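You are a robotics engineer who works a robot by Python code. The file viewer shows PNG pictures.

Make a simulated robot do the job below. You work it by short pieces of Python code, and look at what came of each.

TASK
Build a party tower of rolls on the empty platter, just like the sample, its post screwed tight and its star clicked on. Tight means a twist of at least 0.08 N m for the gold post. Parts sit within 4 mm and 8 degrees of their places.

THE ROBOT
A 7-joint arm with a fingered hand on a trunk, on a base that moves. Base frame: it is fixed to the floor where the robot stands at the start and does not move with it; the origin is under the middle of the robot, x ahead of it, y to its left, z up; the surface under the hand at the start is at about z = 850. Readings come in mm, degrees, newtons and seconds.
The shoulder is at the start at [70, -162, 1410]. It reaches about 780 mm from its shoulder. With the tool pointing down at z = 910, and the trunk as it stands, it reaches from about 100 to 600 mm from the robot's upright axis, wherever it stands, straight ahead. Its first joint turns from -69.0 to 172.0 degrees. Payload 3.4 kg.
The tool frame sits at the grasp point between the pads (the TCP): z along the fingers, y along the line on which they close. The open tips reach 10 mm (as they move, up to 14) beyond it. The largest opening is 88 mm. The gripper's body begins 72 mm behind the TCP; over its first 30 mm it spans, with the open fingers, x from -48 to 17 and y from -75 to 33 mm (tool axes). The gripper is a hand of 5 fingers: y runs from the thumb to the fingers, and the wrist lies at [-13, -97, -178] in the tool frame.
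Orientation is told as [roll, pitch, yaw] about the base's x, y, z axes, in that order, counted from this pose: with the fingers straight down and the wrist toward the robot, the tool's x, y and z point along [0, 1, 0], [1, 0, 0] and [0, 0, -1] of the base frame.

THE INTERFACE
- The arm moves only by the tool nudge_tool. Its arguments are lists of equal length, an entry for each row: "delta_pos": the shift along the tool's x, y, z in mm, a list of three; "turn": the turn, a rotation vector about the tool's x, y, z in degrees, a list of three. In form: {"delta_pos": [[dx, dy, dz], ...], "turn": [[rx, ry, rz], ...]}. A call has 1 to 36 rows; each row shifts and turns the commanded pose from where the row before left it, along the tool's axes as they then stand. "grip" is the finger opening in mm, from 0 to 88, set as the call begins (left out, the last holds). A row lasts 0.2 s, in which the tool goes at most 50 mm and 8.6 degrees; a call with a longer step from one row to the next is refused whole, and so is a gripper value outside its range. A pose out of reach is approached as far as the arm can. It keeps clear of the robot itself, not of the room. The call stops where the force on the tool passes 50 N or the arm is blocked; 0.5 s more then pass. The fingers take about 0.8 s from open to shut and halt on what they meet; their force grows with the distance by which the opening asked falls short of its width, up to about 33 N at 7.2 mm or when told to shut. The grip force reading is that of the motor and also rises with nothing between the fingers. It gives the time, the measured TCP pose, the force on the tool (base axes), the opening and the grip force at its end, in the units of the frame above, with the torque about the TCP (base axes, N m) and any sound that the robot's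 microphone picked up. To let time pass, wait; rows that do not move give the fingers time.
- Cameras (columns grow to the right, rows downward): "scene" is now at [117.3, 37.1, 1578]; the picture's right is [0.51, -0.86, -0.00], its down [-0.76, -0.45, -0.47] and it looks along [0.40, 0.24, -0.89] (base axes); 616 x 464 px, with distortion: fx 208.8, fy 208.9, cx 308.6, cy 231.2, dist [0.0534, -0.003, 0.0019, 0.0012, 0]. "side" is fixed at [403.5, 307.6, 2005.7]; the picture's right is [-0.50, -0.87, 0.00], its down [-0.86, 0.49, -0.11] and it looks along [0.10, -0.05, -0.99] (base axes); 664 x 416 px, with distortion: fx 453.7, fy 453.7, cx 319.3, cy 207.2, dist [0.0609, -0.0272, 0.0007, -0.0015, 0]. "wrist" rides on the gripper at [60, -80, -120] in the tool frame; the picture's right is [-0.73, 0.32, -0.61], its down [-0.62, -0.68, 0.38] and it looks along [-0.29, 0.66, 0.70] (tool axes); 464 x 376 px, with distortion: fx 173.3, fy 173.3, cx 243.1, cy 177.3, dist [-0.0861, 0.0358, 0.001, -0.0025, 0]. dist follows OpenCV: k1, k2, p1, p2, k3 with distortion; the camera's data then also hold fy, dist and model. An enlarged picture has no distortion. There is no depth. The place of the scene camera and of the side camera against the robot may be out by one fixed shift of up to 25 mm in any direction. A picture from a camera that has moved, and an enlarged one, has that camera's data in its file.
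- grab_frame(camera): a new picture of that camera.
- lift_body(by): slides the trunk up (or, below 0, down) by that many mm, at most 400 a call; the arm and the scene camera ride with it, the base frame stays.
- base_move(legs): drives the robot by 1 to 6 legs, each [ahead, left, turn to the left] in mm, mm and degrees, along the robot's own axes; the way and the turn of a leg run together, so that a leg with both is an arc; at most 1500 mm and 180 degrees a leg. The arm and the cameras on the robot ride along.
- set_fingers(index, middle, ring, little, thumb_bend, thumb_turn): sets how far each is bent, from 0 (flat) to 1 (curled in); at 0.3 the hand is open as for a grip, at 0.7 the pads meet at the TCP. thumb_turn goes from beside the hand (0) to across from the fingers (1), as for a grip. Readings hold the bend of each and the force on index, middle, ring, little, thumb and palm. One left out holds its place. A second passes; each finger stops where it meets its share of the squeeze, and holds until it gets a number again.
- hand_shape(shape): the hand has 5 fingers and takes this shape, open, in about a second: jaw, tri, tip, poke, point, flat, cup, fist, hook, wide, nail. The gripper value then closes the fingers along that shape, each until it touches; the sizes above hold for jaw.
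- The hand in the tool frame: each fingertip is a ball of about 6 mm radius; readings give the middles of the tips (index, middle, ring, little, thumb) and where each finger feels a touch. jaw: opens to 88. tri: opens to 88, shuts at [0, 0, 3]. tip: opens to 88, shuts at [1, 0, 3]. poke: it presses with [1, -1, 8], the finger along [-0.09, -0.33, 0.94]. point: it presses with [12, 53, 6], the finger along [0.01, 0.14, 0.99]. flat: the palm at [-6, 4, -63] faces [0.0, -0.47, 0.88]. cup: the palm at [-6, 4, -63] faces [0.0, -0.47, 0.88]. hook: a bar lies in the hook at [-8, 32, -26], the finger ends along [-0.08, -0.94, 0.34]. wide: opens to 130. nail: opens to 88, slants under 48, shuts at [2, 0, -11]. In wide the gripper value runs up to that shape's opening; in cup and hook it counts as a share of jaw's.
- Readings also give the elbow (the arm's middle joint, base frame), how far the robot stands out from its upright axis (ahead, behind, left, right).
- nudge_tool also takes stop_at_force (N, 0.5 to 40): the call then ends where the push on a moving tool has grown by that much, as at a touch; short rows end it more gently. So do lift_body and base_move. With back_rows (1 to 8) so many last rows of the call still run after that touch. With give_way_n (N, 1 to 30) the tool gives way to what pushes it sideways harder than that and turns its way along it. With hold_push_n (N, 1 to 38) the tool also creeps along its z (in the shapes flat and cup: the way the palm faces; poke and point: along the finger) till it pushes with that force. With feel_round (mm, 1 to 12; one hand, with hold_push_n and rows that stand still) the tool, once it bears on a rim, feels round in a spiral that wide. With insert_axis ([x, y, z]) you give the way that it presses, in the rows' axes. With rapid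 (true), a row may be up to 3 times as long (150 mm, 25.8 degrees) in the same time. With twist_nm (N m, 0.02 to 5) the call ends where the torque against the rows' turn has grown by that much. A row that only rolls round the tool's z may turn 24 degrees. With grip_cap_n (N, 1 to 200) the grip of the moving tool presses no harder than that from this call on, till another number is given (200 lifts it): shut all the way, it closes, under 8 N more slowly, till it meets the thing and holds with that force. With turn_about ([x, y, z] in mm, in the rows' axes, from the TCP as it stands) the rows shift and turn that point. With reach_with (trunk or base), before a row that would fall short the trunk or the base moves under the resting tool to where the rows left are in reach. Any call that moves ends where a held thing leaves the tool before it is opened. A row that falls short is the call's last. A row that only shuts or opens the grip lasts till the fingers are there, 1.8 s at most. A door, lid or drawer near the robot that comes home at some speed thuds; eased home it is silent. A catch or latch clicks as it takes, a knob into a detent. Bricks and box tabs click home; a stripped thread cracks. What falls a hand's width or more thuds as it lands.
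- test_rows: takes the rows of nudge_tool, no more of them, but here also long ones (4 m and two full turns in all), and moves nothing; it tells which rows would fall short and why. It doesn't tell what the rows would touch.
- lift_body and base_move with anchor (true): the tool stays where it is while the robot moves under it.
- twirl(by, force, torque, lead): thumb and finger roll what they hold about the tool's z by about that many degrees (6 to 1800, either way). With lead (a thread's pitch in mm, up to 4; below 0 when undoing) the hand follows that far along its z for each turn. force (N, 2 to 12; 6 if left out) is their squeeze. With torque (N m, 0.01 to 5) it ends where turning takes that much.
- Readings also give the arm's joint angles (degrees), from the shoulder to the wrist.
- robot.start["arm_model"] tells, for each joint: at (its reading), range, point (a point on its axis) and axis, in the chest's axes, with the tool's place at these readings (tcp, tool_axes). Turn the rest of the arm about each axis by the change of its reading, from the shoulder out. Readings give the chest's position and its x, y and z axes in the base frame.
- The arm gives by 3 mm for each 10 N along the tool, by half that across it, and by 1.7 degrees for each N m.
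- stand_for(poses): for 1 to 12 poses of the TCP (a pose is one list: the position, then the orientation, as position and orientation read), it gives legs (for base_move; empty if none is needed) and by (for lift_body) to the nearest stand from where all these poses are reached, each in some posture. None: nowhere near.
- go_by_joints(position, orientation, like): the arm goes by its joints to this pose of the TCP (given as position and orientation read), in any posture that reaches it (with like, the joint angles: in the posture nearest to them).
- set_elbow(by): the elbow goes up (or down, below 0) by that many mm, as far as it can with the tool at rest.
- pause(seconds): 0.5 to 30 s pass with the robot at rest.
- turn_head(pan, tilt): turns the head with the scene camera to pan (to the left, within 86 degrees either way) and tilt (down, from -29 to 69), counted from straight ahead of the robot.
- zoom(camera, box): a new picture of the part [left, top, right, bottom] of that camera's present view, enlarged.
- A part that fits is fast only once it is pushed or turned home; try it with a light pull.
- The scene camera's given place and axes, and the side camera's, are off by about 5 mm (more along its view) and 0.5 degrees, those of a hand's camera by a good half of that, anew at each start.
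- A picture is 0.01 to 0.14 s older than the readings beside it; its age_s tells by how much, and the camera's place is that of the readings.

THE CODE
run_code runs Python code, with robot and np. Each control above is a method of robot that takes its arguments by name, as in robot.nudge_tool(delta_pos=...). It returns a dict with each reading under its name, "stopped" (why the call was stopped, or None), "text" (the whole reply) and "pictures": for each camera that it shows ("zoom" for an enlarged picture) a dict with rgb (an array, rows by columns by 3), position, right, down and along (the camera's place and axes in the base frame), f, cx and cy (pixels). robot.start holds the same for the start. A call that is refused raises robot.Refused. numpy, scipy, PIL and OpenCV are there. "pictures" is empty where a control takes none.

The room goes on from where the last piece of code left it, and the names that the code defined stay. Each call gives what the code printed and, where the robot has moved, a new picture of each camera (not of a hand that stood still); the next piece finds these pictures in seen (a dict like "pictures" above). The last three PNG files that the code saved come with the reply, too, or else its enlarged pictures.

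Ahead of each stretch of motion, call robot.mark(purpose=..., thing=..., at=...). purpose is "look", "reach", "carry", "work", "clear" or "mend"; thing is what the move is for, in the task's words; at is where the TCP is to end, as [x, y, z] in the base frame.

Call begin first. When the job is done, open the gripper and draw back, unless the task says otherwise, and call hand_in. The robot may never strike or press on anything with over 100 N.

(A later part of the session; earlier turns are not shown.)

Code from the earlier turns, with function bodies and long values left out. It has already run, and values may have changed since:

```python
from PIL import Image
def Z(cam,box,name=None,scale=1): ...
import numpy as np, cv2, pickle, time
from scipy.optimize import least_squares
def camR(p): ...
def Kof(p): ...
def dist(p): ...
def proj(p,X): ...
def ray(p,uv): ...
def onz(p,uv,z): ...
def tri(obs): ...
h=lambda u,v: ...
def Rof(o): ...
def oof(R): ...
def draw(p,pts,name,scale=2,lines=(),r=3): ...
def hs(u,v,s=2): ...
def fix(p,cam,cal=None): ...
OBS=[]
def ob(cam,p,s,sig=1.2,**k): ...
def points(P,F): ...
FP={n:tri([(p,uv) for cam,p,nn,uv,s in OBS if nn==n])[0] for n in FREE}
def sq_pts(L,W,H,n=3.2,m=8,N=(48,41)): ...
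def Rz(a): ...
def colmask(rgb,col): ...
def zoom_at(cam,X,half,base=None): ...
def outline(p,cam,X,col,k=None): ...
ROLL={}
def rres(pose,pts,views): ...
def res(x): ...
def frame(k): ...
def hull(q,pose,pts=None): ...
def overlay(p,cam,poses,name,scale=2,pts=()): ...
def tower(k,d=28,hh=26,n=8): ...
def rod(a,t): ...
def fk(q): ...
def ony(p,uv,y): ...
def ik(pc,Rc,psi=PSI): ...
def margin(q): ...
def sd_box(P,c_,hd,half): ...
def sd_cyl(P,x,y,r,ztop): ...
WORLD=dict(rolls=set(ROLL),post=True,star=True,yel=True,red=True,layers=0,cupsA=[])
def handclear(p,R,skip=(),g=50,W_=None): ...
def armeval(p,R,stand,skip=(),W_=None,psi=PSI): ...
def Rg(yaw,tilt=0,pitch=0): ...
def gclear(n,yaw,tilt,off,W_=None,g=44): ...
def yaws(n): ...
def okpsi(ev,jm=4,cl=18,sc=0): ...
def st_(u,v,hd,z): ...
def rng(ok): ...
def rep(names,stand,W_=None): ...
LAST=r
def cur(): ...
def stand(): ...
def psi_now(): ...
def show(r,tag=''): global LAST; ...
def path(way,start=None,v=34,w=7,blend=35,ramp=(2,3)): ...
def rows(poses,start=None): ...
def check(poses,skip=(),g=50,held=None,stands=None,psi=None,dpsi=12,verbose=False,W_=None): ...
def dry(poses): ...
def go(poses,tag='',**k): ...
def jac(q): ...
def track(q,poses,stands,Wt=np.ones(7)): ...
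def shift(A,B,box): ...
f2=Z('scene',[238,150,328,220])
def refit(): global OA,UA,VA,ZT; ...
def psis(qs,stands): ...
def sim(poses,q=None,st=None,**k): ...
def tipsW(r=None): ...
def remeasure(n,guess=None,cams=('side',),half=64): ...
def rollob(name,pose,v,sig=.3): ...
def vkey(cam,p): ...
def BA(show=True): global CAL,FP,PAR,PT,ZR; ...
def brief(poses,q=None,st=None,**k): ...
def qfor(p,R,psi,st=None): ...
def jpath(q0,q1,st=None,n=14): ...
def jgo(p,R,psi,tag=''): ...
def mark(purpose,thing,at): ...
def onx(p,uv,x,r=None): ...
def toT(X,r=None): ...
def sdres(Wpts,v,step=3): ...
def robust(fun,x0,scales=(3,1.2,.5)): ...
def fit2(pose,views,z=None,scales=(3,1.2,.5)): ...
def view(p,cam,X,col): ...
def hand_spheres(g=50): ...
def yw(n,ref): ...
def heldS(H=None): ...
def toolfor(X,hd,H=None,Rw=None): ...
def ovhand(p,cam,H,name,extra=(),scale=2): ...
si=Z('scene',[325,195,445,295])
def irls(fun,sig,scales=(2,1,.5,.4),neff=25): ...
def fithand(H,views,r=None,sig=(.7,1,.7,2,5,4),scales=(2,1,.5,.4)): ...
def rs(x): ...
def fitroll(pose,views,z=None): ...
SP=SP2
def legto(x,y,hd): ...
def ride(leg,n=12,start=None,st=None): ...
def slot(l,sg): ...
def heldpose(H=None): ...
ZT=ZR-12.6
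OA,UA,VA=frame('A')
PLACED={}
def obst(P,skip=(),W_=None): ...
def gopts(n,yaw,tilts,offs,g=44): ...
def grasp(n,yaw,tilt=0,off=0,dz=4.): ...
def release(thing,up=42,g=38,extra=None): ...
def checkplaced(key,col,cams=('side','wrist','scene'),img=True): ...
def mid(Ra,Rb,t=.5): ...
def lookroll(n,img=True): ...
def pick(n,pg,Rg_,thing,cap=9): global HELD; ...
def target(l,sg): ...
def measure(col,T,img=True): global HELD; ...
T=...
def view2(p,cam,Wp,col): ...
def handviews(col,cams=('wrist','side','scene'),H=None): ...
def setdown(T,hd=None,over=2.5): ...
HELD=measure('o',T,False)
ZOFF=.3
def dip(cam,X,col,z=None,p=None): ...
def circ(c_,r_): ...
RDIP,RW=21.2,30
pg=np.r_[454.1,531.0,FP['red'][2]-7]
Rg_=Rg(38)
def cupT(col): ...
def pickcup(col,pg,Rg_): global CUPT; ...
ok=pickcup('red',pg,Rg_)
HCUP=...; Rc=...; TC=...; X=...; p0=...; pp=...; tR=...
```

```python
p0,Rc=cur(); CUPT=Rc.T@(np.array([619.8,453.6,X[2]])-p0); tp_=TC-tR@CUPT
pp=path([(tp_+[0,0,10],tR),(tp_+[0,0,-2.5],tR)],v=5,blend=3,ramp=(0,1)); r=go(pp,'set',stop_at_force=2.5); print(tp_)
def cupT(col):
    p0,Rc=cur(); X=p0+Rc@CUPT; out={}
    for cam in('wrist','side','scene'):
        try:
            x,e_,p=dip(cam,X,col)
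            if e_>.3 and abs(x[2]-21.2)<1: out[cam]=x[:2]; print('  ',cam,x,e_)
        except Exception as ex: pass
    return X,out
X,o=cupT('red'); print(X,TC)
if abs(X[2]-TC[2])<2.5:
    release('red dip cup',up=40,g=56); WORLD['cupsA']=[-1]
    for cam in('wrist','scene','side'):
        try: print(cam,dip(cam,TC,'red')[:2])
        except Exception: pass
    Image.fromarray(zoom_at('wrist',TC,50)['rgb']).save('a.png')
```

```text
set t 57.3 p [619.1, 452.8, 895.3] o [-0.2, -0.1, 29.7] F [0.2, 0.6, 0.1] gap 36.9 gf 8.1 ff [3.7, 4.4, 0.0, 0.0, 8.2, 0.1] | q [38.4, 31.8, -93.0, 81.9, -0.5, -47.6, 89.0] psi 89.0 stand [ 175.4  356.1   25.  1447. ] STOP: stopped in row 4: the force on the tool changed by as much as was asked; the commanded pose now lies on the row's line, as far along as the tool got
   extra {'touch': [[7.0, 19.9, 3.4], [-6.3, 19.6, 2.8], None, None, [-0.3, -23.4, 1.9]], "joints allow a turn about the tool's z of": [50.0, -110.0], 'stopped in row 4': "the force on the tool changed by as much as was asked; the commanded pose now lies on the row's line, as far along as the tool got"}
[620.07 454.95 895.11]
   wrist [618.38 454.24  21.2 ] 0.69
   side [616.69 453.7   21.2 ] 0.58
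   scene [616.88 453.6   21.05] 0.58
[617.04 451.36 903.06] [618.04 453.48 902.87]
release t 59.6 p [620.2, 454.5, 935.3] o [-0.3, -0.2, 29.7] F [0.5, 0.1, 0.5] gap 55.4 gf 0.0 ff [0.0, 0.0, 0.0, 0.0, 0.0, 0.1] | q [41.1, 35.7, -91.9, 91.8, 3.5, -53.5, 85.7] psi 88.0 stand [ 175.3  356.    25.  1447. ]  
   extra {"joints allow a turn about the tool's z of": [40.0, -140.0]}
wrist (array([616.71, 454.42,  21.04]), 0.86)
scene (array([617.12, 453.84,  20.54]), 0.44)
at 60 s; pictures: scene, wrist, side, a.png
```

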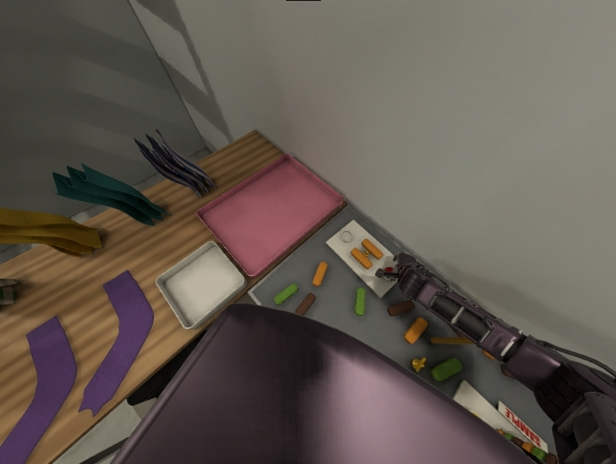

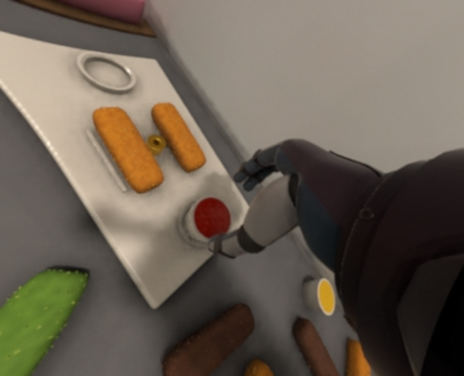

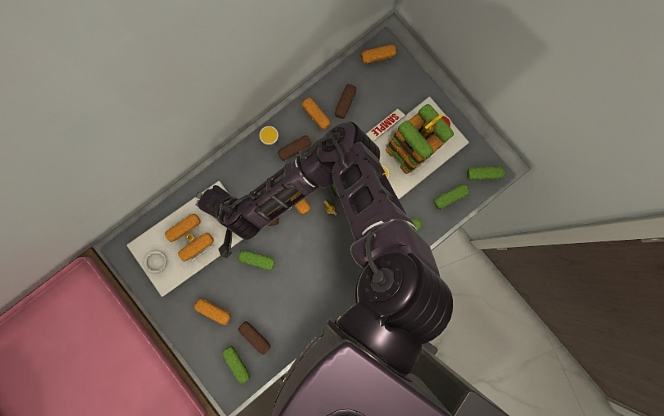

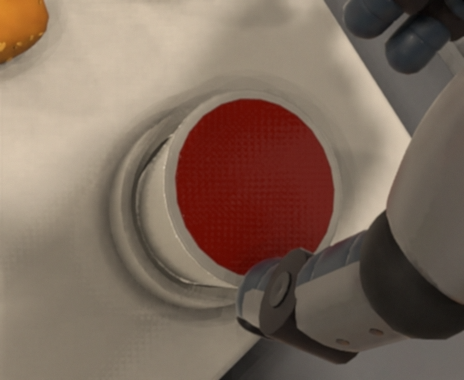

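```python
pg=np.r_[734.6,257.9,FP['yel'][2]-7]; TC=OA+102.2*VA+[0,0,HCUP+ZOFF]; ps=np.radians([40,60,80,100])
for tilt in (0,-12):
  for yw_ in (30,45,60,75,90,105,120):
    ev=armeval(pg,Rg(yw_,tilt),stand(),psi=ps); ev2=armeval(TC-[0,0,8],Rg(yw_,tilt),stand(),psi=ps)
    print(tilt,yw_,handclear(pg,Rg(yw_,tilt),('yel',),60)[:2],'far' if ev is None else (np.round(ev['cl']),np.round(ev['jm']),round(ev['q'][0,3])),'| place',handclear(TC-[0,0,8],Rg(yw_,tilt),('platter',),54)[0],'far' if ev2 is None else (np.round(ev2['jm']),np.round(ev2['sc']),round(ev2['q'][0,3])))
```

```text
0 30 [(3.4, 'b2', 27), (5.4, 'wallB', 21)] (array([ 2., 10., 15., 18.]), array([49., 57., 58., 58.]), 60) | place (37.2, 's1-', 27) (array([12., 15., 15., 14.]), array([-1.,  3.,  6.,  7.]), 36)
0 45 [(8.9, 'b2', 27), (8.9, 'wallB', 21)] (array([16., 26., 34., 39.]), array([44., 51., 51., 34.]), 53) | place (29.9, 's1-', 27) (array([16., 18., 19., 18.]), array([ 9., 14., 17., 18.]), 40)
0 60 [(11.3, 'wallB', 9), (16.2, 'b2', 27)] (array([30., 38., 45., 50.]), array([36., 39., 39., 15.]), 41) | place (24.0, 's1-', 27) (array([17., 20., 21., 20.]), array([13., 18., 22., 23.]), 38)
0 75 [(10.0, 'wallB', 9), (24.8, 'b2', 27)] (array([37., 40., 41., 41.]), array([15., 15., 15., 11.]), 17) | place (20.9, 's1-', 26) (array([16., 18., 19., 18.]), array([10., 15., 19., 20.]), 30)
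0 90 [(11.0, 'wallB', 9), (34.0, 'b2', 27)] far | place (22.0, 's1-', 27) far
0 105 [(-8.3, 'wallB', 0), (36.9, 'b2', 19)] far | place (21.5, 's1+', 27) far
0 120 [(-32.2, 'wallB', 0), (27.9, 'b2', 19)] far | place (21.1, 's1+', 26) far
-12 30 [(3.6, 'post', 0), (3.7, 'b2', 27)] (array([-27., -20., -15., -10.]), array([49., 52., 55., 56.]), 66) | place (36.6, 's1-', 27) far
-12 45 [(9.4, 'b2', 27), (11.3, 'post', 13)] (array([-6.,  0.,  5.,  8.]), array([51., 59., 61., 61.]), 63) | place (29.3, 's1-', 27) (array([10., 12., 12., 11.]), array([-7., -3., -1., -0.]), 33)
-12 60 [(1.4, 'post', 13), (16.8, 'b2', 27)] (array([11., 21., 27., 30.]), array([46., 54., 54., 37.]), 56) | place (23.6, 's1-', 27) (array([15., 17., 18., 16.]), array([ 6., 11., 14., 14.]), 40)
-12 75 [(23.9, 'wallB', 9), (24.8, 'post', 13)] (array([25., 34., 41., 46.]), array([37., 45., 45., 14.]), 47) | place (20.8, 's1-', 27) (array([17., 20., 21., 19.]), array([13., 18., 22., 22.]), 40)
-12 90 [(23.6, 'wallB', 11), (34.3, 'b2', 26)] (array([33., 41., 48., 52.]), array([26., 29., 29., 12.]), 31) | place (21.0, 's1-', 26) (array([17., 20., 21., 20.]), array([13., 19., 22., 23.]), 36)
-12 105 [(24.9, 'wallB', 11), (37.7, 'b2', 19)] far | place (21.3, 's1+', 27) (array([13., 15., 16., 15.]), array([ 5.,  8., 10., 11.]), 20)
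-12 120 [(2.7, 'wallB', 0), (28.8, 'b2', 19)] far | place (20.5, 's1+', 26) far
at 60 s; pictures: none, as the robot has not moved
```

```python
Rg_=Rg(80,-10); p0,Rc=cur()
pp=path([([655,425,1030],Rg(42,0)),([715,320,1045],Rg(68,0)),(pg+[0,0,110],Rg(80,-6)),(pg+[0,0,38],Rg_)],v=38); q1=sim(pp,g=60,dpsi=10)
print(brief([(pg+[0,0,z_],Rg_) for z_ in(30,20,10,0)],q1,skip=('yel',),g=60))
dry(pp)
```

```text
psi [ 88.  90.  94.  96. 102. 108. 124. 140. 144. 148. 148. 148. 148.] q end [  69.   40. -154.   56.   61.   31.   19.]
13 rows {'hand': (17.6, 'wallB', 9, 8), 'arm': (53.4, 'wallB', 9), 'joint': (-9.2, 3, 8), 'self': (93.8, 0)}
(array([  58.02,   34.14, -153.93,   39.49,   61.41,   36.93,   25.42]), np.float64(148.0), {'hand': (21.9, 'wallB', 11, 0), 'arm': (53.6, 'post', 3), 'joint': (2.6, 3, 0), 'self': (96.1, 3)})
every row is in reach
at 60 s; pictures: scene, wrist, side
```

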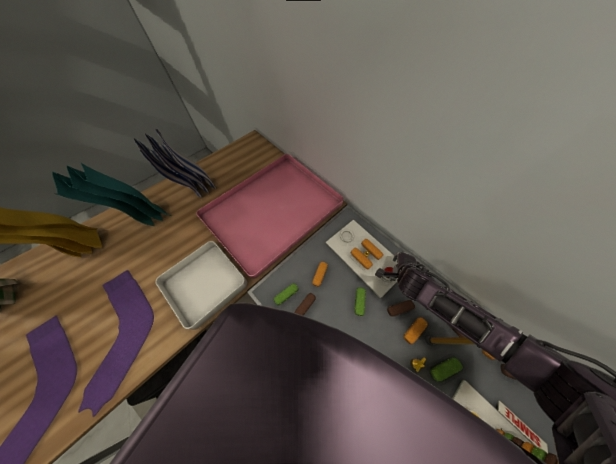

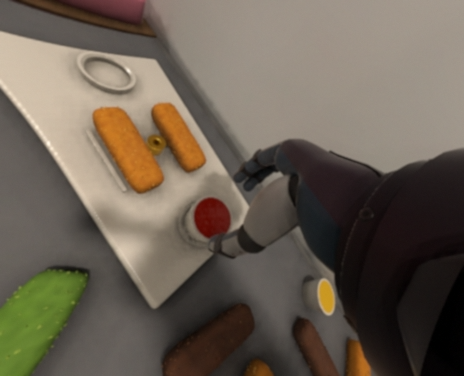

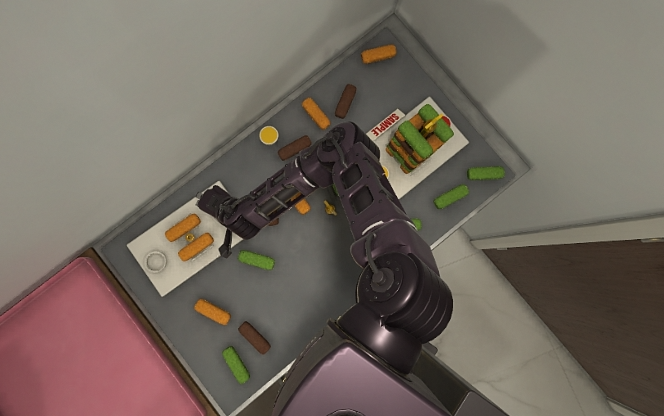

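```python
def jcheck(p,R,psi,q0=None,st=None,n=18,quiet=False,**k):
    import io,contextlib
    st=st or stand(); q1=qfor(p,R,psi,st); jp,jps=jpath(LAST['joint angles'] if q0 is None else q0,q1,st,n)
    with contextlib.redirect_stdout(io.StringIO()): w=check(jp,stands=[st]*n,psi=jps,dpsi=3,**k)
    w['zmin']=round(min(x[0][2] for x in jp)); w['tilt']=round(max(np.degrees(np.arccos(-x[1][2,2])) for x in jp))
    if not quiet: print(np.round(q1),w)
    return q1,w,jp
for hz in (40,80,120,160):
    for psi in (45,60,75):
        print(hz,psi,end=' '); q1,w,jp=jcheck(pg+[0,0,hz],Rg_,psi,g=58)
```

```text
40 45 [ 15.  36. -14.  57.  79. -51. -87.] {'hand': (19.1, 'post', 13, 15), 'arm': (18.5, 'post', 12), 'joint': (27.6, 6, 0), 'self': (90.4, 0), 'zmin': 920, 'tilt': 19}
40 60 [ 18.  42. -30.  57.  91. -44. -86.] {'hand': (11.6, 'post', 13, 14), 'arm': (12.5, 'post', 11), 'joint': (27.6, 6, 0), 'self': (90.4, 0), 'zmin': 908, 'tilt': 20}
40 75 [ 24.  47. -47.  57. 106. -36. -88.] {'hand': (2.9, 'post', 13, 14), 'arm': (9.2, 'post', 9), 'joint': (27.6, 6, 0), 'self': (90.4, 0), 'zmin': 898, 'tilt': 22}
80 45 [ 12.  39. -11.  69.  75. -56. -78.] {'hand': (15.8, 'post', 13, 15), 'arm': (28.7, 'post', 11), 'joint': (24.7, 6, 16), 'self': (90.4, 0), 'zmin': 933, 'tilt': 17}
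80 60 [ 15.  46. -26.  69.  85. -47. -76.] {'hand': (8.8, 'post', 13, 14), 'arm': (21.6, 'post', 9), 'joint': (27.6, 6, 0), 'self': (90.4, 0), 'zmin': 921, 'tilt': 18}
80 75 [ 22.  53. -44.  69.  98. -38. -76.] {'hand': (0.4, 'post', 13, 14), 'arm': (17.0, 'post', 10), 'joint': (27.6, 6, 0), 'self': (90.4, 0), 'zmin': 912, 'tilt': 20}
120 45 [ 10.  42.  -7.  78.  72. -60. -70.] {'hand': (21.6, 'post', 13, 15), 'arm': (40.3, 'post', 9), 'joint': (20.5, 6, 16), 'self': (90.4, 0), 'zmin': 934, 'tilt': 16}
120 60 [ 13.  50. -22.  78.  82. -50. -68.] {'hand': (11.7, 'post', 13, 14), 'arm': (31.7, 'post', 8), 'joint': (27.6, 6, 0), 'self': (90.4, 0), 'zmin': 929, 'tilt': 17}
120 75 [ 21.  58. -40.  78.  93. -40. -67.] {'hand': (3.4, 'post', 13, 14), 'arm': (24.7, 'post', 9), 'joint': (27.6, 6, 0), 'self': (90.4, 0), 'zmin': 922, 'tilt': 18}
160 45 [  9.  44.  -5.  85.  72. -65. -64.] {'hand': (22.0, 'wallB', 11, 17), 'arm': (49.9, 'post', 8), 'joint': (16.3, 6, 16), 'self': (90.4, 0), 'zmin': 934, 'tilt': 16}
160 60 [ 12.  53. -19.  85.  81. -54. -61.] {'hand': (21.9, 'cupA-1', 19, 2), 'arm': (40.1, 'post', 6), 'joint': (26.5, 6, 13), 'self': (90.4, 0), 'zmin': 934, 'tilt': 16}
160 75 [ 20.  62. -38.  85.  90. -43. -60.] {'hand': (16.9, 'cupA-1', 19, 2), 'arm': (33.2, 'post', 8), 'joint': (27.6, 6, 0), 'self': (90.4, 0), 'zmin': 929, 'tilt': 17}
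at 60 s; pictures: none, as the robot has not moved
```

```python
q1,w,jp=jcheck(pg+[-4,0,150],Rg_,48,g=56)
pp=path([(pg+[0,0,36],Rg_)],start=(pg+[-4,0,150],Rg_),v=30); print(brief(pp+[(pg,Rg_)],q1,skip=('yel',),g=62))
mark('reach','yellow dip cup',pg)
r=jgo(pg+[-4,0,150],Rg_,48)
pp=path([(pg+[0,0,36],Rg_)],v=30); qb,psb,w=brief(pp+[(pg,Rg_)],skip=('yel',),g=62,dpsi=8); print(psb,w)
if not r['stopped'] and w['hand'][0]>12 and w['arm'][0]>15:
    r=go(pp,grip=62)
    for cam in('side','wrist'):
        try: x,e_,p=dip(cam,FP['yel'],'yel'); print(cam,x,e_)
        except Exception as ex: print(cam,'hidden')
```

```text
[  8.  46.  -7.  84.  73. -62. -64.] {'hand': (22.3, 'cupA-1', 27, 0), 'arm': (44.3, 'post', 9), 'joint': (19.3, 6, 17), 'self': (90.4, 0), 'zmin': 934, 'tilt': 16}
(array([  20.46,   29.47,  -10.1 ,   39.46,   79.56,  -50.82, -102.13]), np.float64(36.0), {'hand': (21.9, 'wallB', 11, 6), 'arm': (21.2, 'post', 7), 'joint': (20.3, 6, 0), 'self': (87.2, 7)})
 t 62.5 p [729.9, 258.5, 1034.5] o [-10.0, 0.1, 80.1] F [-0.6, 0.2, -0.3] gap 55.4 gf 0.1 ff [0.0, 0.0, 0.1, 0.1, 0.0, 0.0] | q [8.6, 45.3, -7.6, 84.8, 72.8, -61.6, -63.9] psi 48.0 stand [ 175.   355.5   25.  1448. ]  
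36.0 {'hand': (21.9, 'wallB', 11, 6), 'arm': (23.7, 'post', 7), 'joint': (20.4, 6, 0), 'self': (87.0, 7)}
 t 64.3 p [736.4, 258.0, 920.8] o [-9.9, 0.2, 80.1] F [-0.1, -0.1, -0.5] gap 60.7 gf 0.0 ff [0.1, 0.1, 0.0, 0.1, 0.0, 0.0] | q [15.5, 33.9, -11.0, 55.1, 76.1, -52.9, -88.8] psi 40.0 stand [ 175.   355.8   25.  1448.1]  
   extra {"joints allow a turn about the tool's z of": [90.0, -40.0]}
side [734.57 257.89  21.19] 0.61
wrist [736.49 258.59  21.1 ] 1.0
at 64 s; pictures: scene, wrist, side, 313_zoom.png, 315_zoom.png
```

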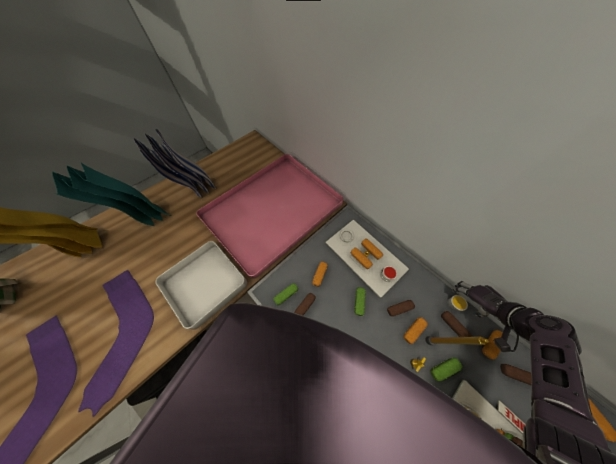

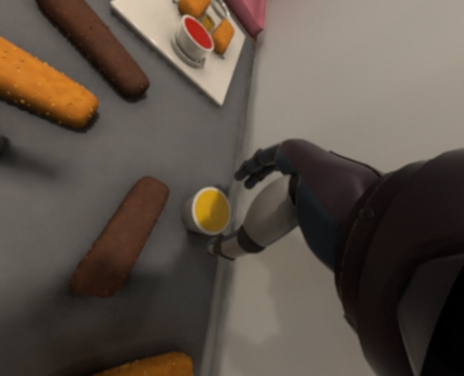

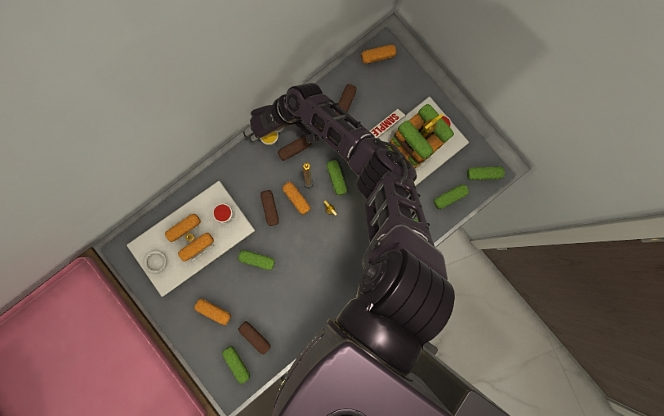

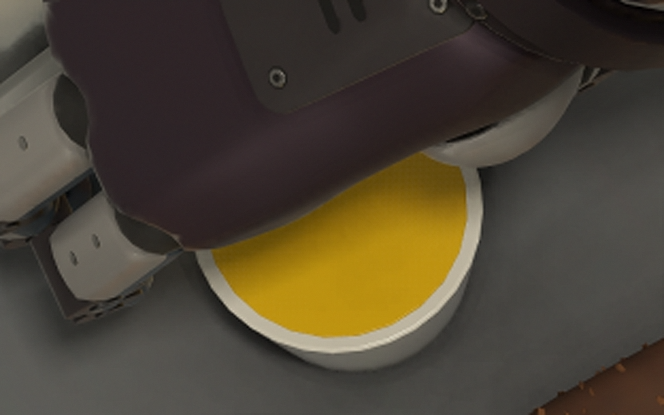

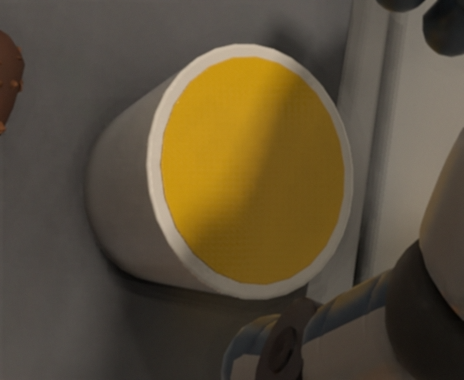

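```python
pg[:2]=[735.0,258.4]
ok=pickcup('yel',pg,Rg_)
if ok:
    WORLD['yel']=False; p0,Rc=cur(); tR=Rz(-4)@Rc; tp_=TC-tR@CUPT
    cupS=np.array([np.r_[CUPT+Rc.T@np.array([0,0,-HCUP+18]),19]])
    pp=path([(p0+[0,0,70],Rc),([722,300,1035],Rc),([660,520,1010],tR),(tp_+[0,0,70],tR),(tp_+[0,0,16],tR)],v=34); sim(pp[2:],held=cupS,g=42,dpsi=10); dry(pp)
```

```text
down t 67.0 p [734.7, 256.7, 885.8] o [-10.1, -0.3, 80.0] F [0.2, 1.1, -0.2] gap 60.7 gf 0.1 ff [0.1, 0.0, 0.0, 0.0, 0.1, 0.1] | q [20.1, 29.5, -9.7, 40.0, 79.6, -50.8, -102.3] psi 34.0 stand [ 175.   355.9   25.  1448. ]  
   extra {"joints allow a turn about the tool's z of": [90.0, -10.0]}
close t 68.8 p [734.7, 256.6, 885.6] o [-10.1, -0.3, 80.0] F [-0.5, 0.6, -0.1] gap 38.3 gf 7.7 ff [3.7, 4.1, 0.0, 0.0, 8.2, 0.1] | q [20.1, 29.5, -9.7, 39.9, 79.6, -50.8, -102.3] psi 34.0 stand [ 175.2  355.9   25.  1448. ]  
   extra {'mean force': [0.14, 0.22, 0.02], 'touch': [[6.6, 21.6, 3.2], [-6.2, 21.1, 2.1], None, None, [0.1, -22.0, 1.3]], "joints allow a turn about the tool's z of": [90.0, -10.0]}
[[8.0, 25.0, 3.9], [-7.5, 24.8, 2.8], [-21.4, -6.4, -51.3], [-30.4, -5.9, -55.0], [-0.4, -25.7, 1.6]]
   wrist [735.51 255.32  20.95] 0.68
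   side [734.06 255.91  21.2 ] 0.55
   scene [734.19 255.93  21.2 ] 0.67
[-1.1  -0.85 -5.92]
psi [44. 46. 44. 38. 32. 26. 22. 18. 18.] q end [ 26.  -9. -35.  47.  14. -36. -25.]
18 rows {'hand': (22.7, 'wallB', 11, 0), 'held': (6.7, 'platter', 17), 'arm': (52.2, 'post', 0), 'joint': (14.1, 2, 17), 'self': (10.1, 17)}
every row is in reach
at 69 s; pictures: scene, wrist, side, 320_zoom.png, 322_zoom.png, 324_zoom.png
```

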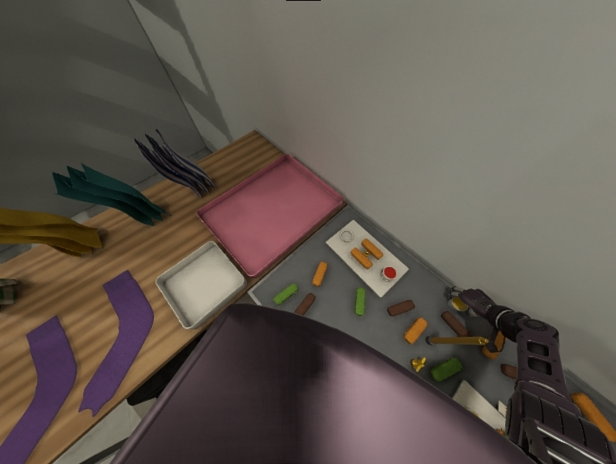

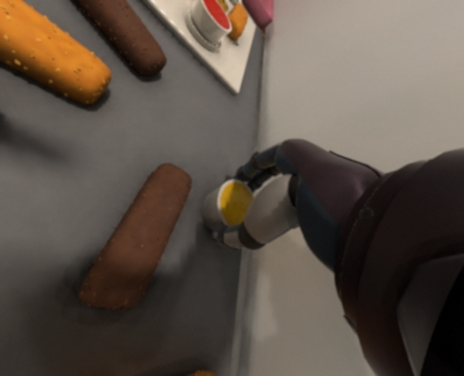

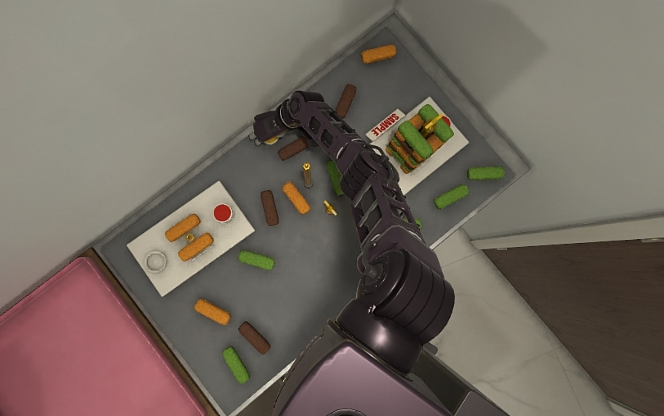

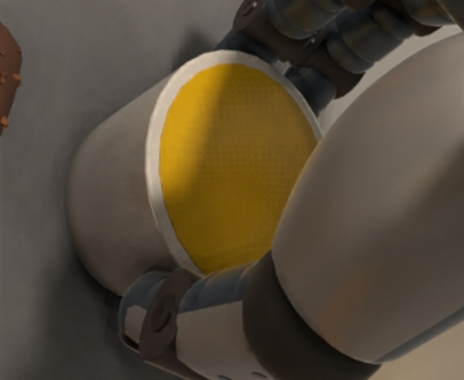

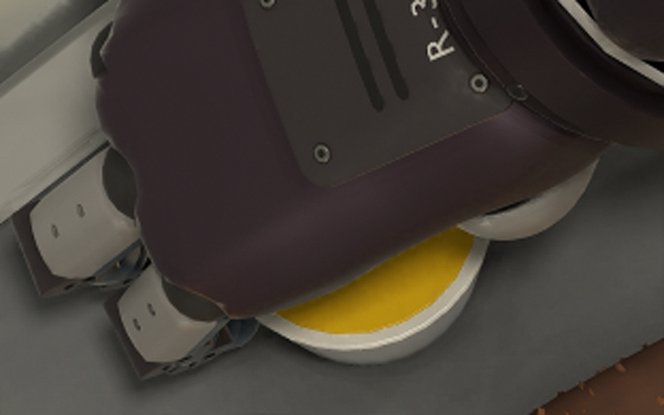

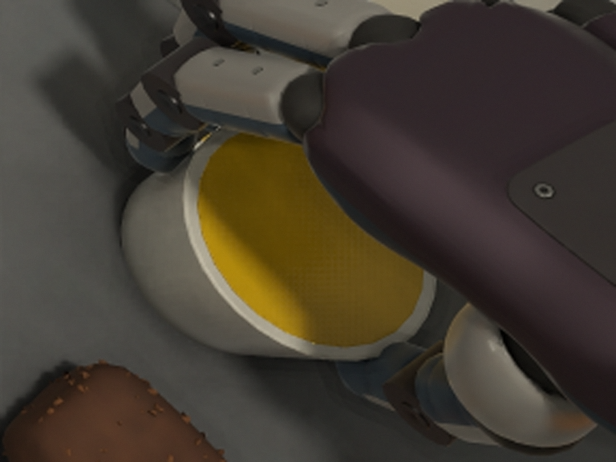

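```python
mark('carry','yellow dip cup',tp_); r=go(pp); X,o=cupT('yel'); print(X,TC)
wl=Z('wrist',[150,135,300,300]); draw(fix(wl,'wrist'),[],'a.png',2,[circ(X,21.2),circ(X-[0,0,HCUP],17.7),circ(OA+102.2*VA+[0,0,8.5],21.5)])
sl=zoom_at('side',X,60); draw(fix(sl,'side'),[],'b.png',2,[circ(X,21.2),circ(X-[0,0,HCUP],17.7),circ(OA+102.2*VA+[0,0,8.5],21.5)])
```

```text
t 73.3 p [596.3, 659.7, 912.9] o [-10.0, -0.3, 76.1] F [-0.4, 0.3, -1.2] gap 37.8 gf 7.9 ff [4.0, 3.9, 0.0, 0.0, 7.8, 0.1] | q [32.0, -3.9, -53.1, 46.6, 20.3, -33.2, -10.6] psi 38.0 stand [ 174.7  356.3   25.  1449.1]  
   extra {'touch': [[6.6, 22.7, 2.2], [-6.4, 21.5, 2.6], None, None, [-0.5, -22.0, 1.6]], "joints allow a turn about the tool's z of": [20.0, -20.0]}
   wrist [599.24 660.75  21.2 ] 0.68
   scene [597.61 658.53  21.07] 0.58
[596.14 658.83 918.91] [596.05 656.7  902.87]
at 73 s; pictures: scene, wrist, side, a.png, b.png
```

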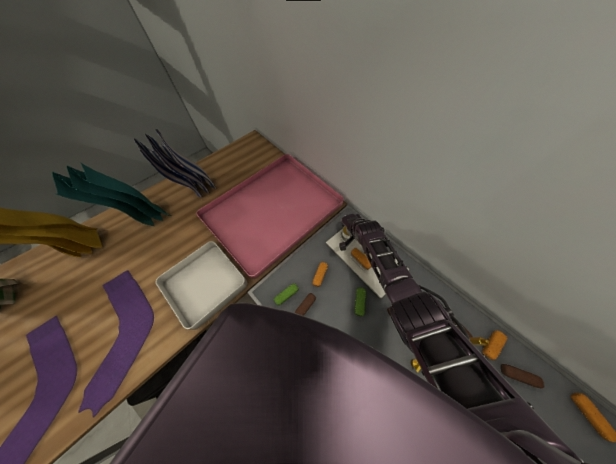

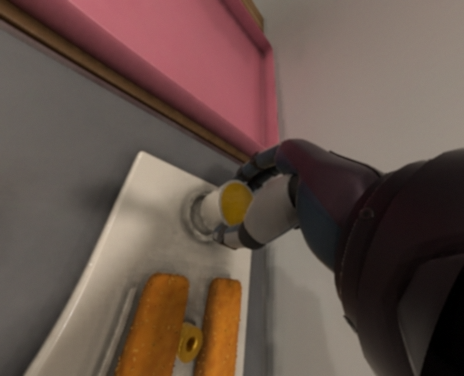

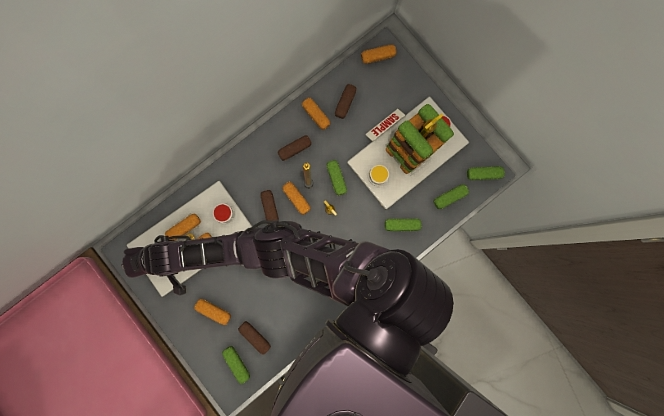

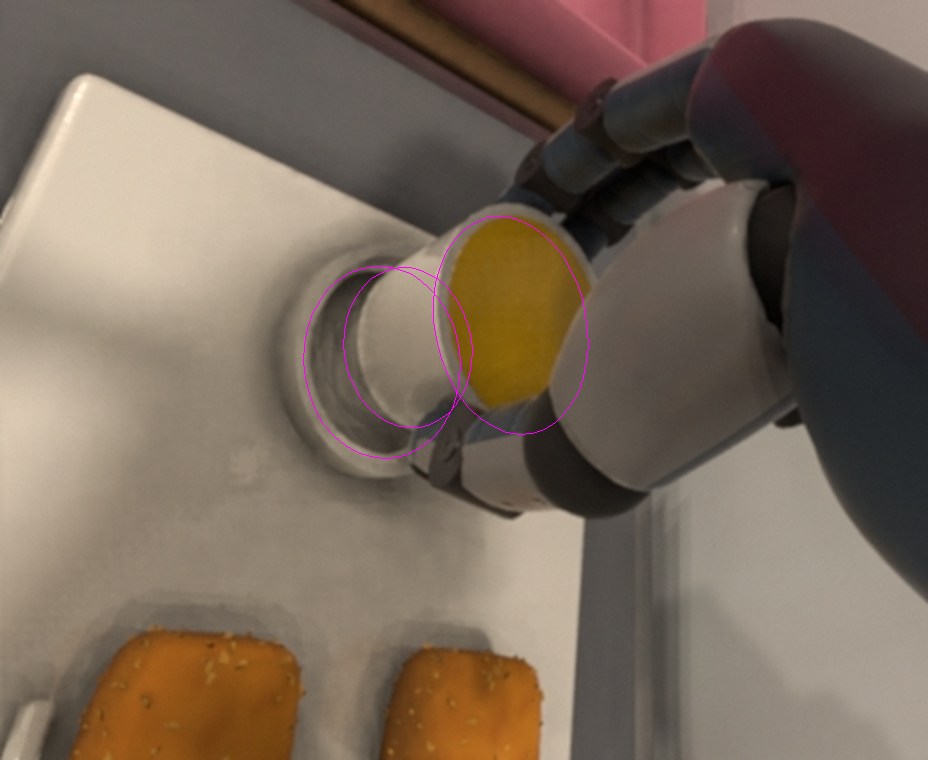

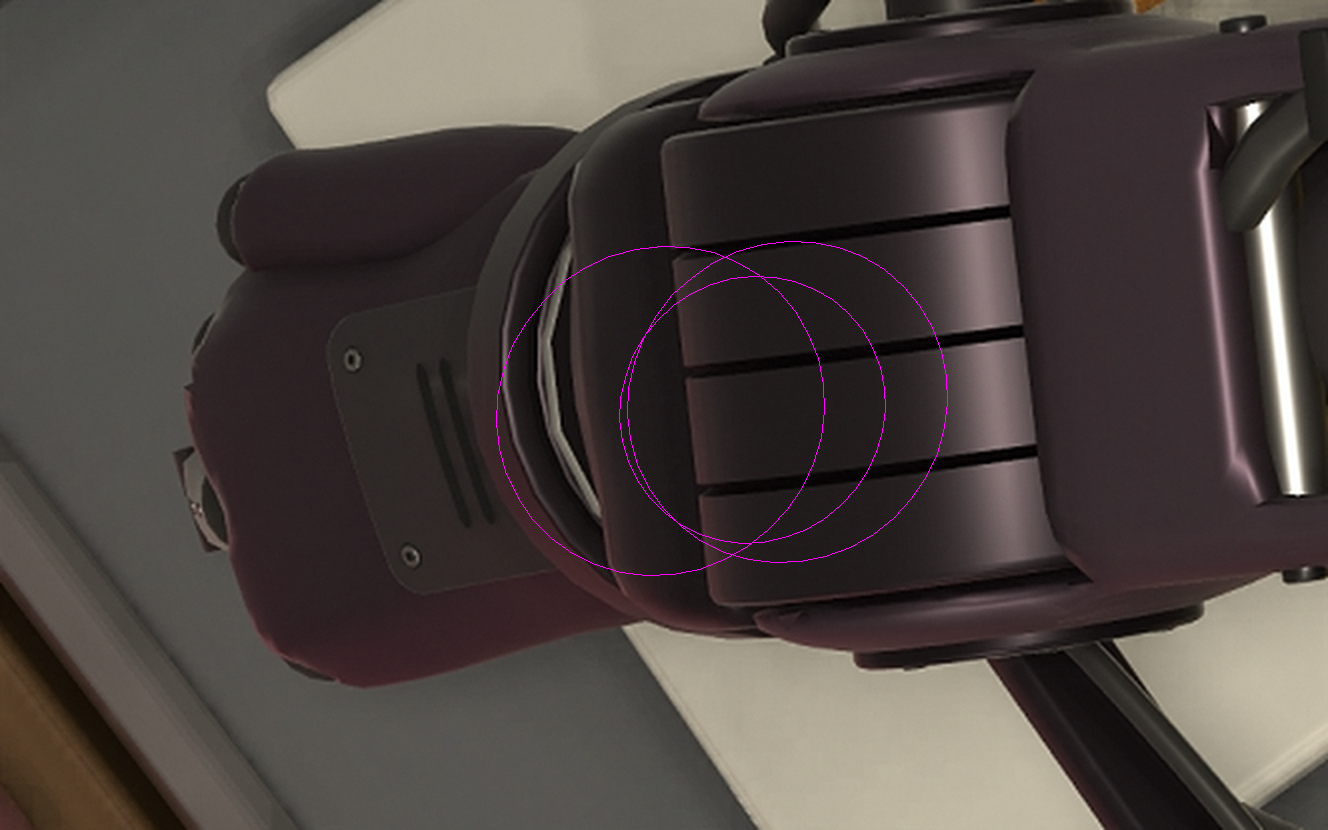

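```python
p0,Rc=cur(); CUPT=Rc.T@(np.array([598.1,659.5,X[2]])-p0); tp_=TC-tR@CUPT
pp=path([(tp_+[0,0,11],tR),(tp_+[0,0,-2.5],tR)],v=5,blend=3,ramp=(0,1)); r=go(pp,'set',stop_at_force=2.5); print(tp_)
X,o=cupT('yel'); print(X,TC)
if abs(X[2]-TC[2])<2.5:
    release('yellow dip cup',up=40,g=56); WORLD['cupsA']=[-1,1]
    for cam in('wrist','scene'):
        try: print(cam,dip(cam,TC,'yel')[:2])
        except Exception: pass
    Image.fromarray(zoom_at('wrist',TC,50)['rgb']).save('a.png')
```

```text
set t 75.1 p [593.7, 657.3, 895.9] o [-10.0, -0.2, 75.7] F [-0.1, 0.1, -0.5] gap 38.2 gf 8.1 ff [4.3, 4.0, 0.0, 0.0, 7.8, 0.1] | q [34.6, -3.9, -61.9, 40.9, 23.2, -27.6, -4.4] psi 47.0 stand [ 174.4  357.5   25.  1447.9] STOP: stopped in row 5: the force on the tool changed by as much as was asked; the commanded pose now lies on the row's line, as far along as the tool got
   extra {'touch': [[6.7, 20.8, 1.8], [-5.7, 22.7, 2.9], None, None, [-0.5, -22.2, 2.5]], "joints allow a turn about the tool's z of": [20.0, -10.0], 'stopped in row 5': "the force on the tool changed by as much as was asked; the commanded pose now lies on the row's line, as far along as the tool got"}
[594.26 656.9  896.86]
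   wrist [597.63 657.98  21.38] 0.67
   scene [595.21 655.7   21.2 ] 0.57
[595.5  657.1  901.91] [596.05 656.7  902.87]
release t 77.5 p [594.0, 656.2, 936.9] o [-10.0, -0.2, 75.6] F [0.3, 1.5, -0.5] gap 55.7 gf 0.1 ff [0.1, 0.0, 0.0, 0.0, 0.0, 0.1] | q [34.9, 1.9, -63.3, 57.2, 21.1, -38.4, 1.9] psi 52.0 stand [ 174.2  357.4   25.  1448.3]  
   extra {"joints allow a turn about the tool's z of": [30.0, -40.0]}
wrist (array([595.51, 655.75,  21.  ]), 1.0)
scene (array([592.11, 658.  ,  17.83]), 0.29)
at 77 s; pictures: scene, wrist, side, a.png
```

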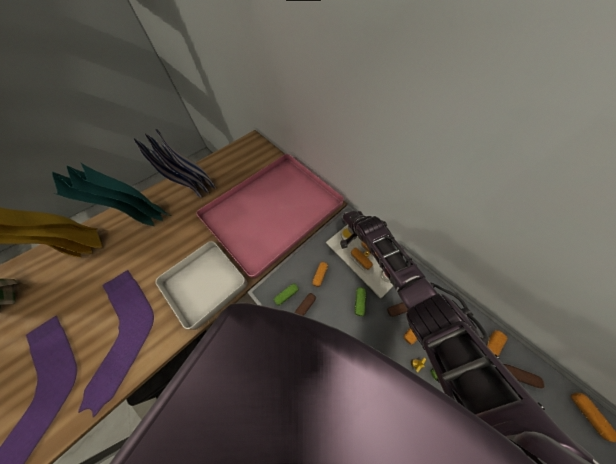

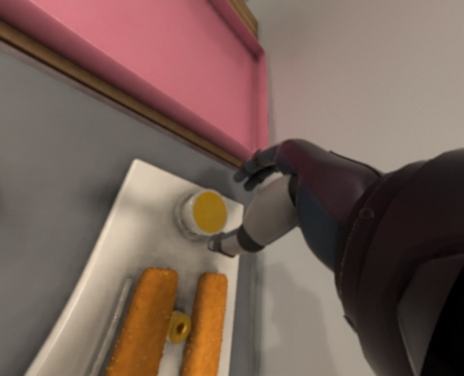

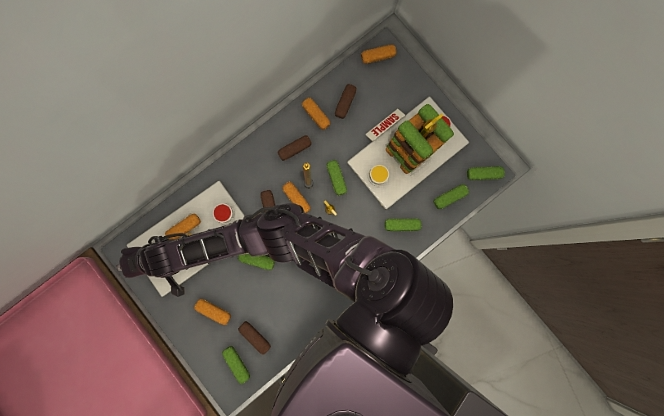

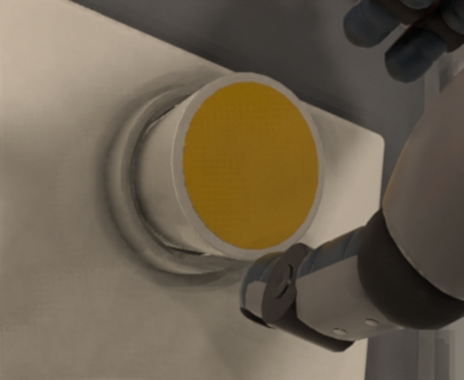

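```python
NAME={'o':'orange roll','g':'green roll','b':'brown roll'}
def okw(w,hand=8,arm=15,joint=0): return 'far' not in w and w['hand'][0]>hand and w['arm'][0]>arm and w['joint'][0]>joint and w.get('held',(99,))[0]>5
def reach(GR,via=None,g=46,hov=38,run=True,hand=8,arm=15):
    global pg,Rg_
    n=GR[0]; pg,Rg_=grasp(*GR); p0,Rc=cur()
    if via is None: via=[(np.r_[(p0[:2]+pg[:2])/2,max(p0[2]+10,pg[2]+hov+45)],mid(Rc,Rg_))]
    pp=path(via+[(pg+[0,0,hov+22],Rg_),(pg+[0,0,hov],Rg_)],v=38,w=7.5,blend=40); q1,ps1,w1=brief(pp,g=g,dpsi=10); print(len(pp),'rows',np.round(q1),ps1,w1)
    q2,ps2,w2=brief([(pg+[0,0,z_],Rg_) for z_ in(30,20,10,0)],q1,skip=(n,),g=g,dpsi=8); print(np.round(q2),ps2,w2)
    good=okw(w1,hand,arm) and okw(w2,hand,arm) and dry(pp+[(pg,Rg_)])
    if run and good:
        mark('reach',NAME[n[0]],pg); r=go(pp,'hover',grip=g); o=lookroll(n)
        return (not r['stopped']) and max([np.linalg.norm(d_[:2]) for d_,e_ in o.values() if e_>.4] or [9])<3
    return False
def carry(l,sg,col,via=None,run=True,lift=55,hov=15,hand=5,arm=15):
    global T,HELD,tp_,tR,HD
    T=slot(l,sg); T[2]+=ZOFF; HD=T[3] if l%2==1 else T[3]+180; tp_,tR=toolfor(T[:3],HD); p0,Rc=cur()
    if via is None: via=[(np.r_[p0[:2]*.35+tp_[:2]*.65,tp_[2]+70],mid(Rc,tR,.7))]
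    pp=path([(p0+[0,0,lift],Rc)]+via+[(tp_+[0,0,hov+35],tR),(tp_+[0,0,hov],tR)],v=36,w=7.5,blend=28)
    q1,ps1,w=brief(pp[2:],held=heldS(),g=30,dpsi=10); print(len(pp),'rows',np.round(q1),ps1,w,oof(tR))
    if run and okw(w,hand,arm,-2) and dry(pp+[(tp_,tR)]):
        mark('carry',NAME[col]+', layer %d'%l,tp_); r=go(pp,'carry'); HELD=measure(col,T); return not r['stopped']
    return False
ok=reach(('g6',yw('g6',90),0,0))
```

```text
12 rows [  6.   6. -77.  90.   1. -49.  12.] 32.0 {'hand': (24.6, 'g6', 19, 11), 'arm': (101.5, 'post', 3), 'joint': (26.2, 6, 6), 'self': (35.3, 0)}
[  6.   4. -77.  79.  -0. -40.  12.] 32.0 {'hand': (18.6, 'b4', 26, 3), 'arm': (146.4, 'table', 3), 'joint': (27.0, 2, 3), 'self': (36.0, 3)}
every row is in reach
hover t 80.9 p [281.5, 603.0, 909.1] o [-0.2, 0.0, 92.7] F [-0.2, -0.3, -0.5] gap 45.8 gf 0.0 ff [0.0, 0.0, 0.0, 0.0, 0.0, 0.0] | q [7.2, 5.9, -78.0, 88.6, 0.4, -48.0, 12.6] psi 33.0 stand [ 173.3  356.    25.  1448.2]  
   extra {"joints allow a turn about the tool's z of": [40.0, -90.0]}
   g6 side [-0.26  0.18  0.41] 0.51
   g6 wrist [2.14 1.12 0.74] 0.78
at 81 s; pictures: scene, wrist, side, a.png, b.png
```

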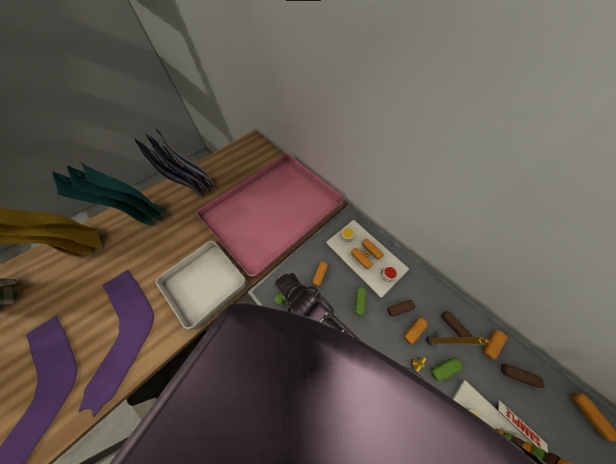

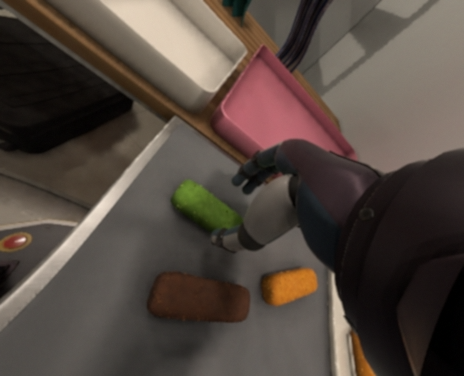

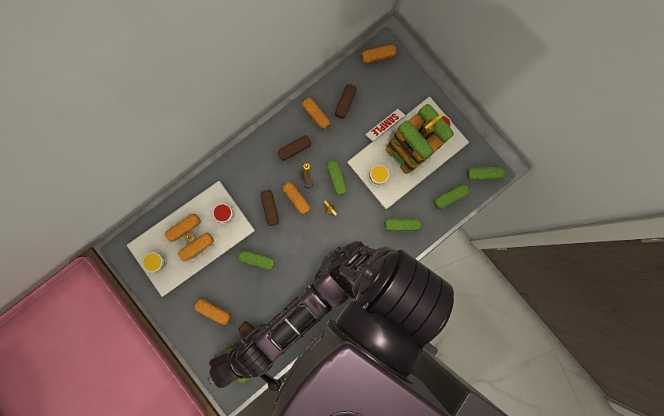

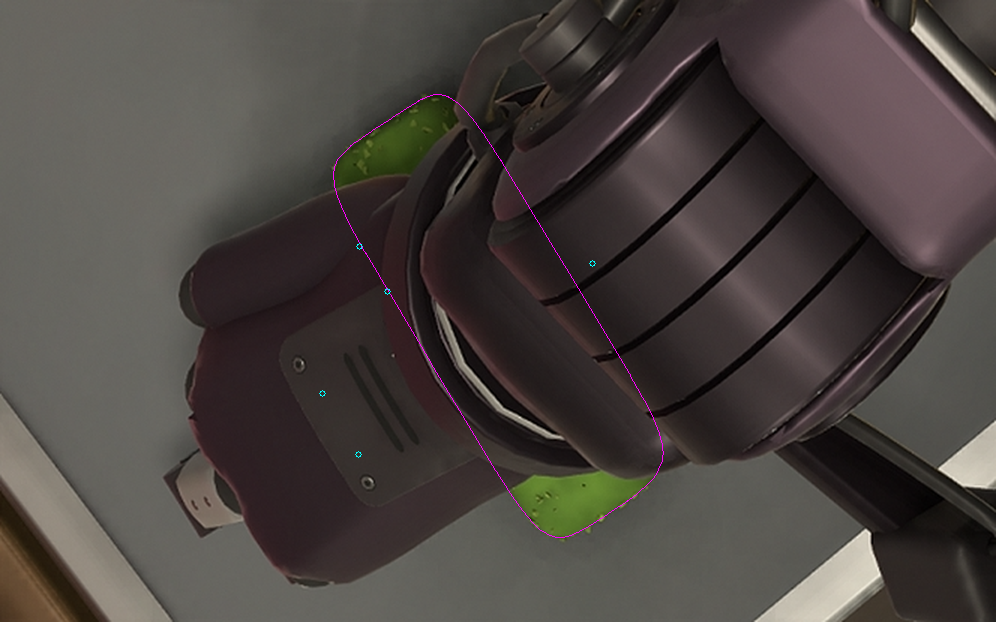

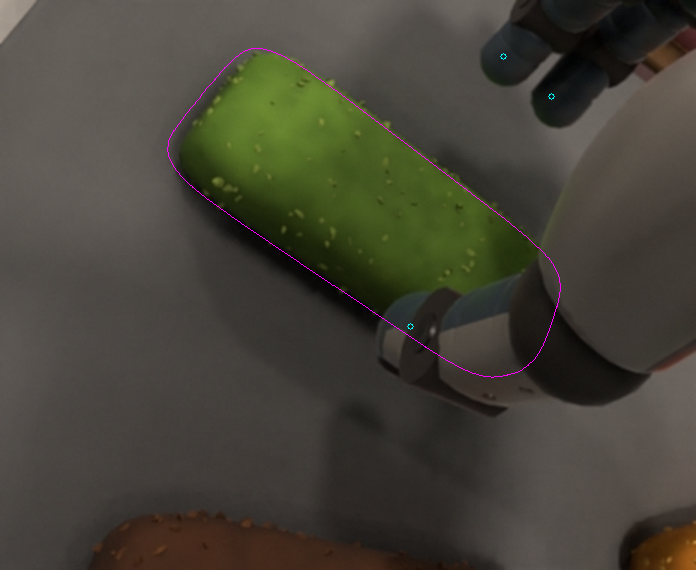

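```python
def addroll(name,x,col,cam='wrist'):
    p=zoom_at(cam,x[:3],70); v=view2(p,cam,SP@Rz(x[3]).T+x[:3],col)
    d_,e_=irls(lambda d_:sdres(SP@Rz(x[3]+d_[2]).T+x[:3]+[d_[0],d_[1],0],v),(5,5,6),(2,1,.5)); X=x[:3]+[d_[0],d_[1],0]
    if e_>.5 and name in FP: OBS.append((cam,{k:v_ for k,v_ in p.items() if k!='rgb'},name,proj(fix(p,cam),X)[0],.4*v[3]))
    return d_,e_
print(addroll('R_g6',ROLL['g6'],'g'),addroll('R_b4',ROLL['b4'],'b'))
pg=pg+[1,.5,0]
ok=ok and pick('g6',pg,Rg_,'green roll') and carry(2,-1,'g')
```

```text
(array([2.16, 1.03, 0.66]), 0.9) (array([1.92, 0.74, 0.45]), 0.87)
down t 82.7 p [279.5, 604.6, 874.7] o [-0.2, 0.0, 92.7] F [-1.1, -0.5, -0.1] gap 45.8 gf 0.1 ff [0.0, 0.0, 0.1, 0.0, 0.0, 0.1] | q [6.7, 3.4, -77.8, 78.4, -0.6, -40.2, 12.7] psi 33.0 stand [ 173.3  356.1   25.  1448.2]  
   extra {"joints allow a turn about the tool's z of": [30.0, -70.0]}
   g6 side [-0.21 -0.1  -0.17] 0.54
   g6 wrist [0.46 2.06 0.9 ] 0.7
close t 84.1 p [279.5, 604.5, 874.6] o [-0.2, 0.0, 92.7] F [0.1, -0.2, -1.3] gap 27.2 gf 8.9 ff [3.3, 3.7, 0.0, 0.0, 7.1, 0.0] | q [6.7, 3.4, -77.8, 78.4, -0.6, -40.2, 12.7] psi 33.0 stand [ 173.3  356.    25.  1448.2]  
   extra {'mean force': [0.01, 0.11, 0.02], 'touch': [[7.2, 15.2, 3.3], [-7.3, 15.4, 2.4], None, None, [-0.2, -15.9, 2.2]], "joints allow a turn about the tool's z of": [30.0, -70.0]}
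   g6 side [-0.01  0.49 -0.01] 0.54
   g6 wrist [0.59 2.84 1.86] 0.68
15 rows [ 39.  25. -73.  65.  79. -36. -47.] 72.0 {'hand': (23.1, 's1+', 23, 12), 'held': (11.3, 's1+', 12), 'arm': (59.9, 'post', 12), 'joint': (28.3, 6, 1), 'self': (44.3, 0)} [-0.2  0.  95.2]
every row is in reach
carry t 88.3 p [608.7, 528.0, 926.2] o [0.1, -0.2, 95.6] F [-0.7, 0.5, -0.9] gap 25.8 gf 9.0 ff [4.4, 3.9, 0.0, 0.0, 8.5, 0.1] | q [38.7, 24.3, -72.0, 65.3, 78.1, -36.3, -47.1] psi 71.0 stand [ 174.9  355.8   25.  1447.5]  
   extra {'touch': [[8.1, 14.9, 3.3], [-8.5, 14.6, 2.6], None, None, [0.6, -17.0, 2.3]], "joints allow a turn about the tool's z of": [120.0, -40.0]}
   ['side'] [-0.56  3.23 -0.22 -0.27 -0.19 -1.4 ] 0.9 err [-0.19 -0.29 14.94] [-0.47 -0.49 -1.  ]
   ['side'] [-0.56  3.23 -0.22 -0.27 -0.19 -1.4 ] 0.9 err [-0.19 -0.29 14.94] [-0.47 -0.49 -1.  ]
at 88 s; pictures: scene, wrist, side, a.png
```

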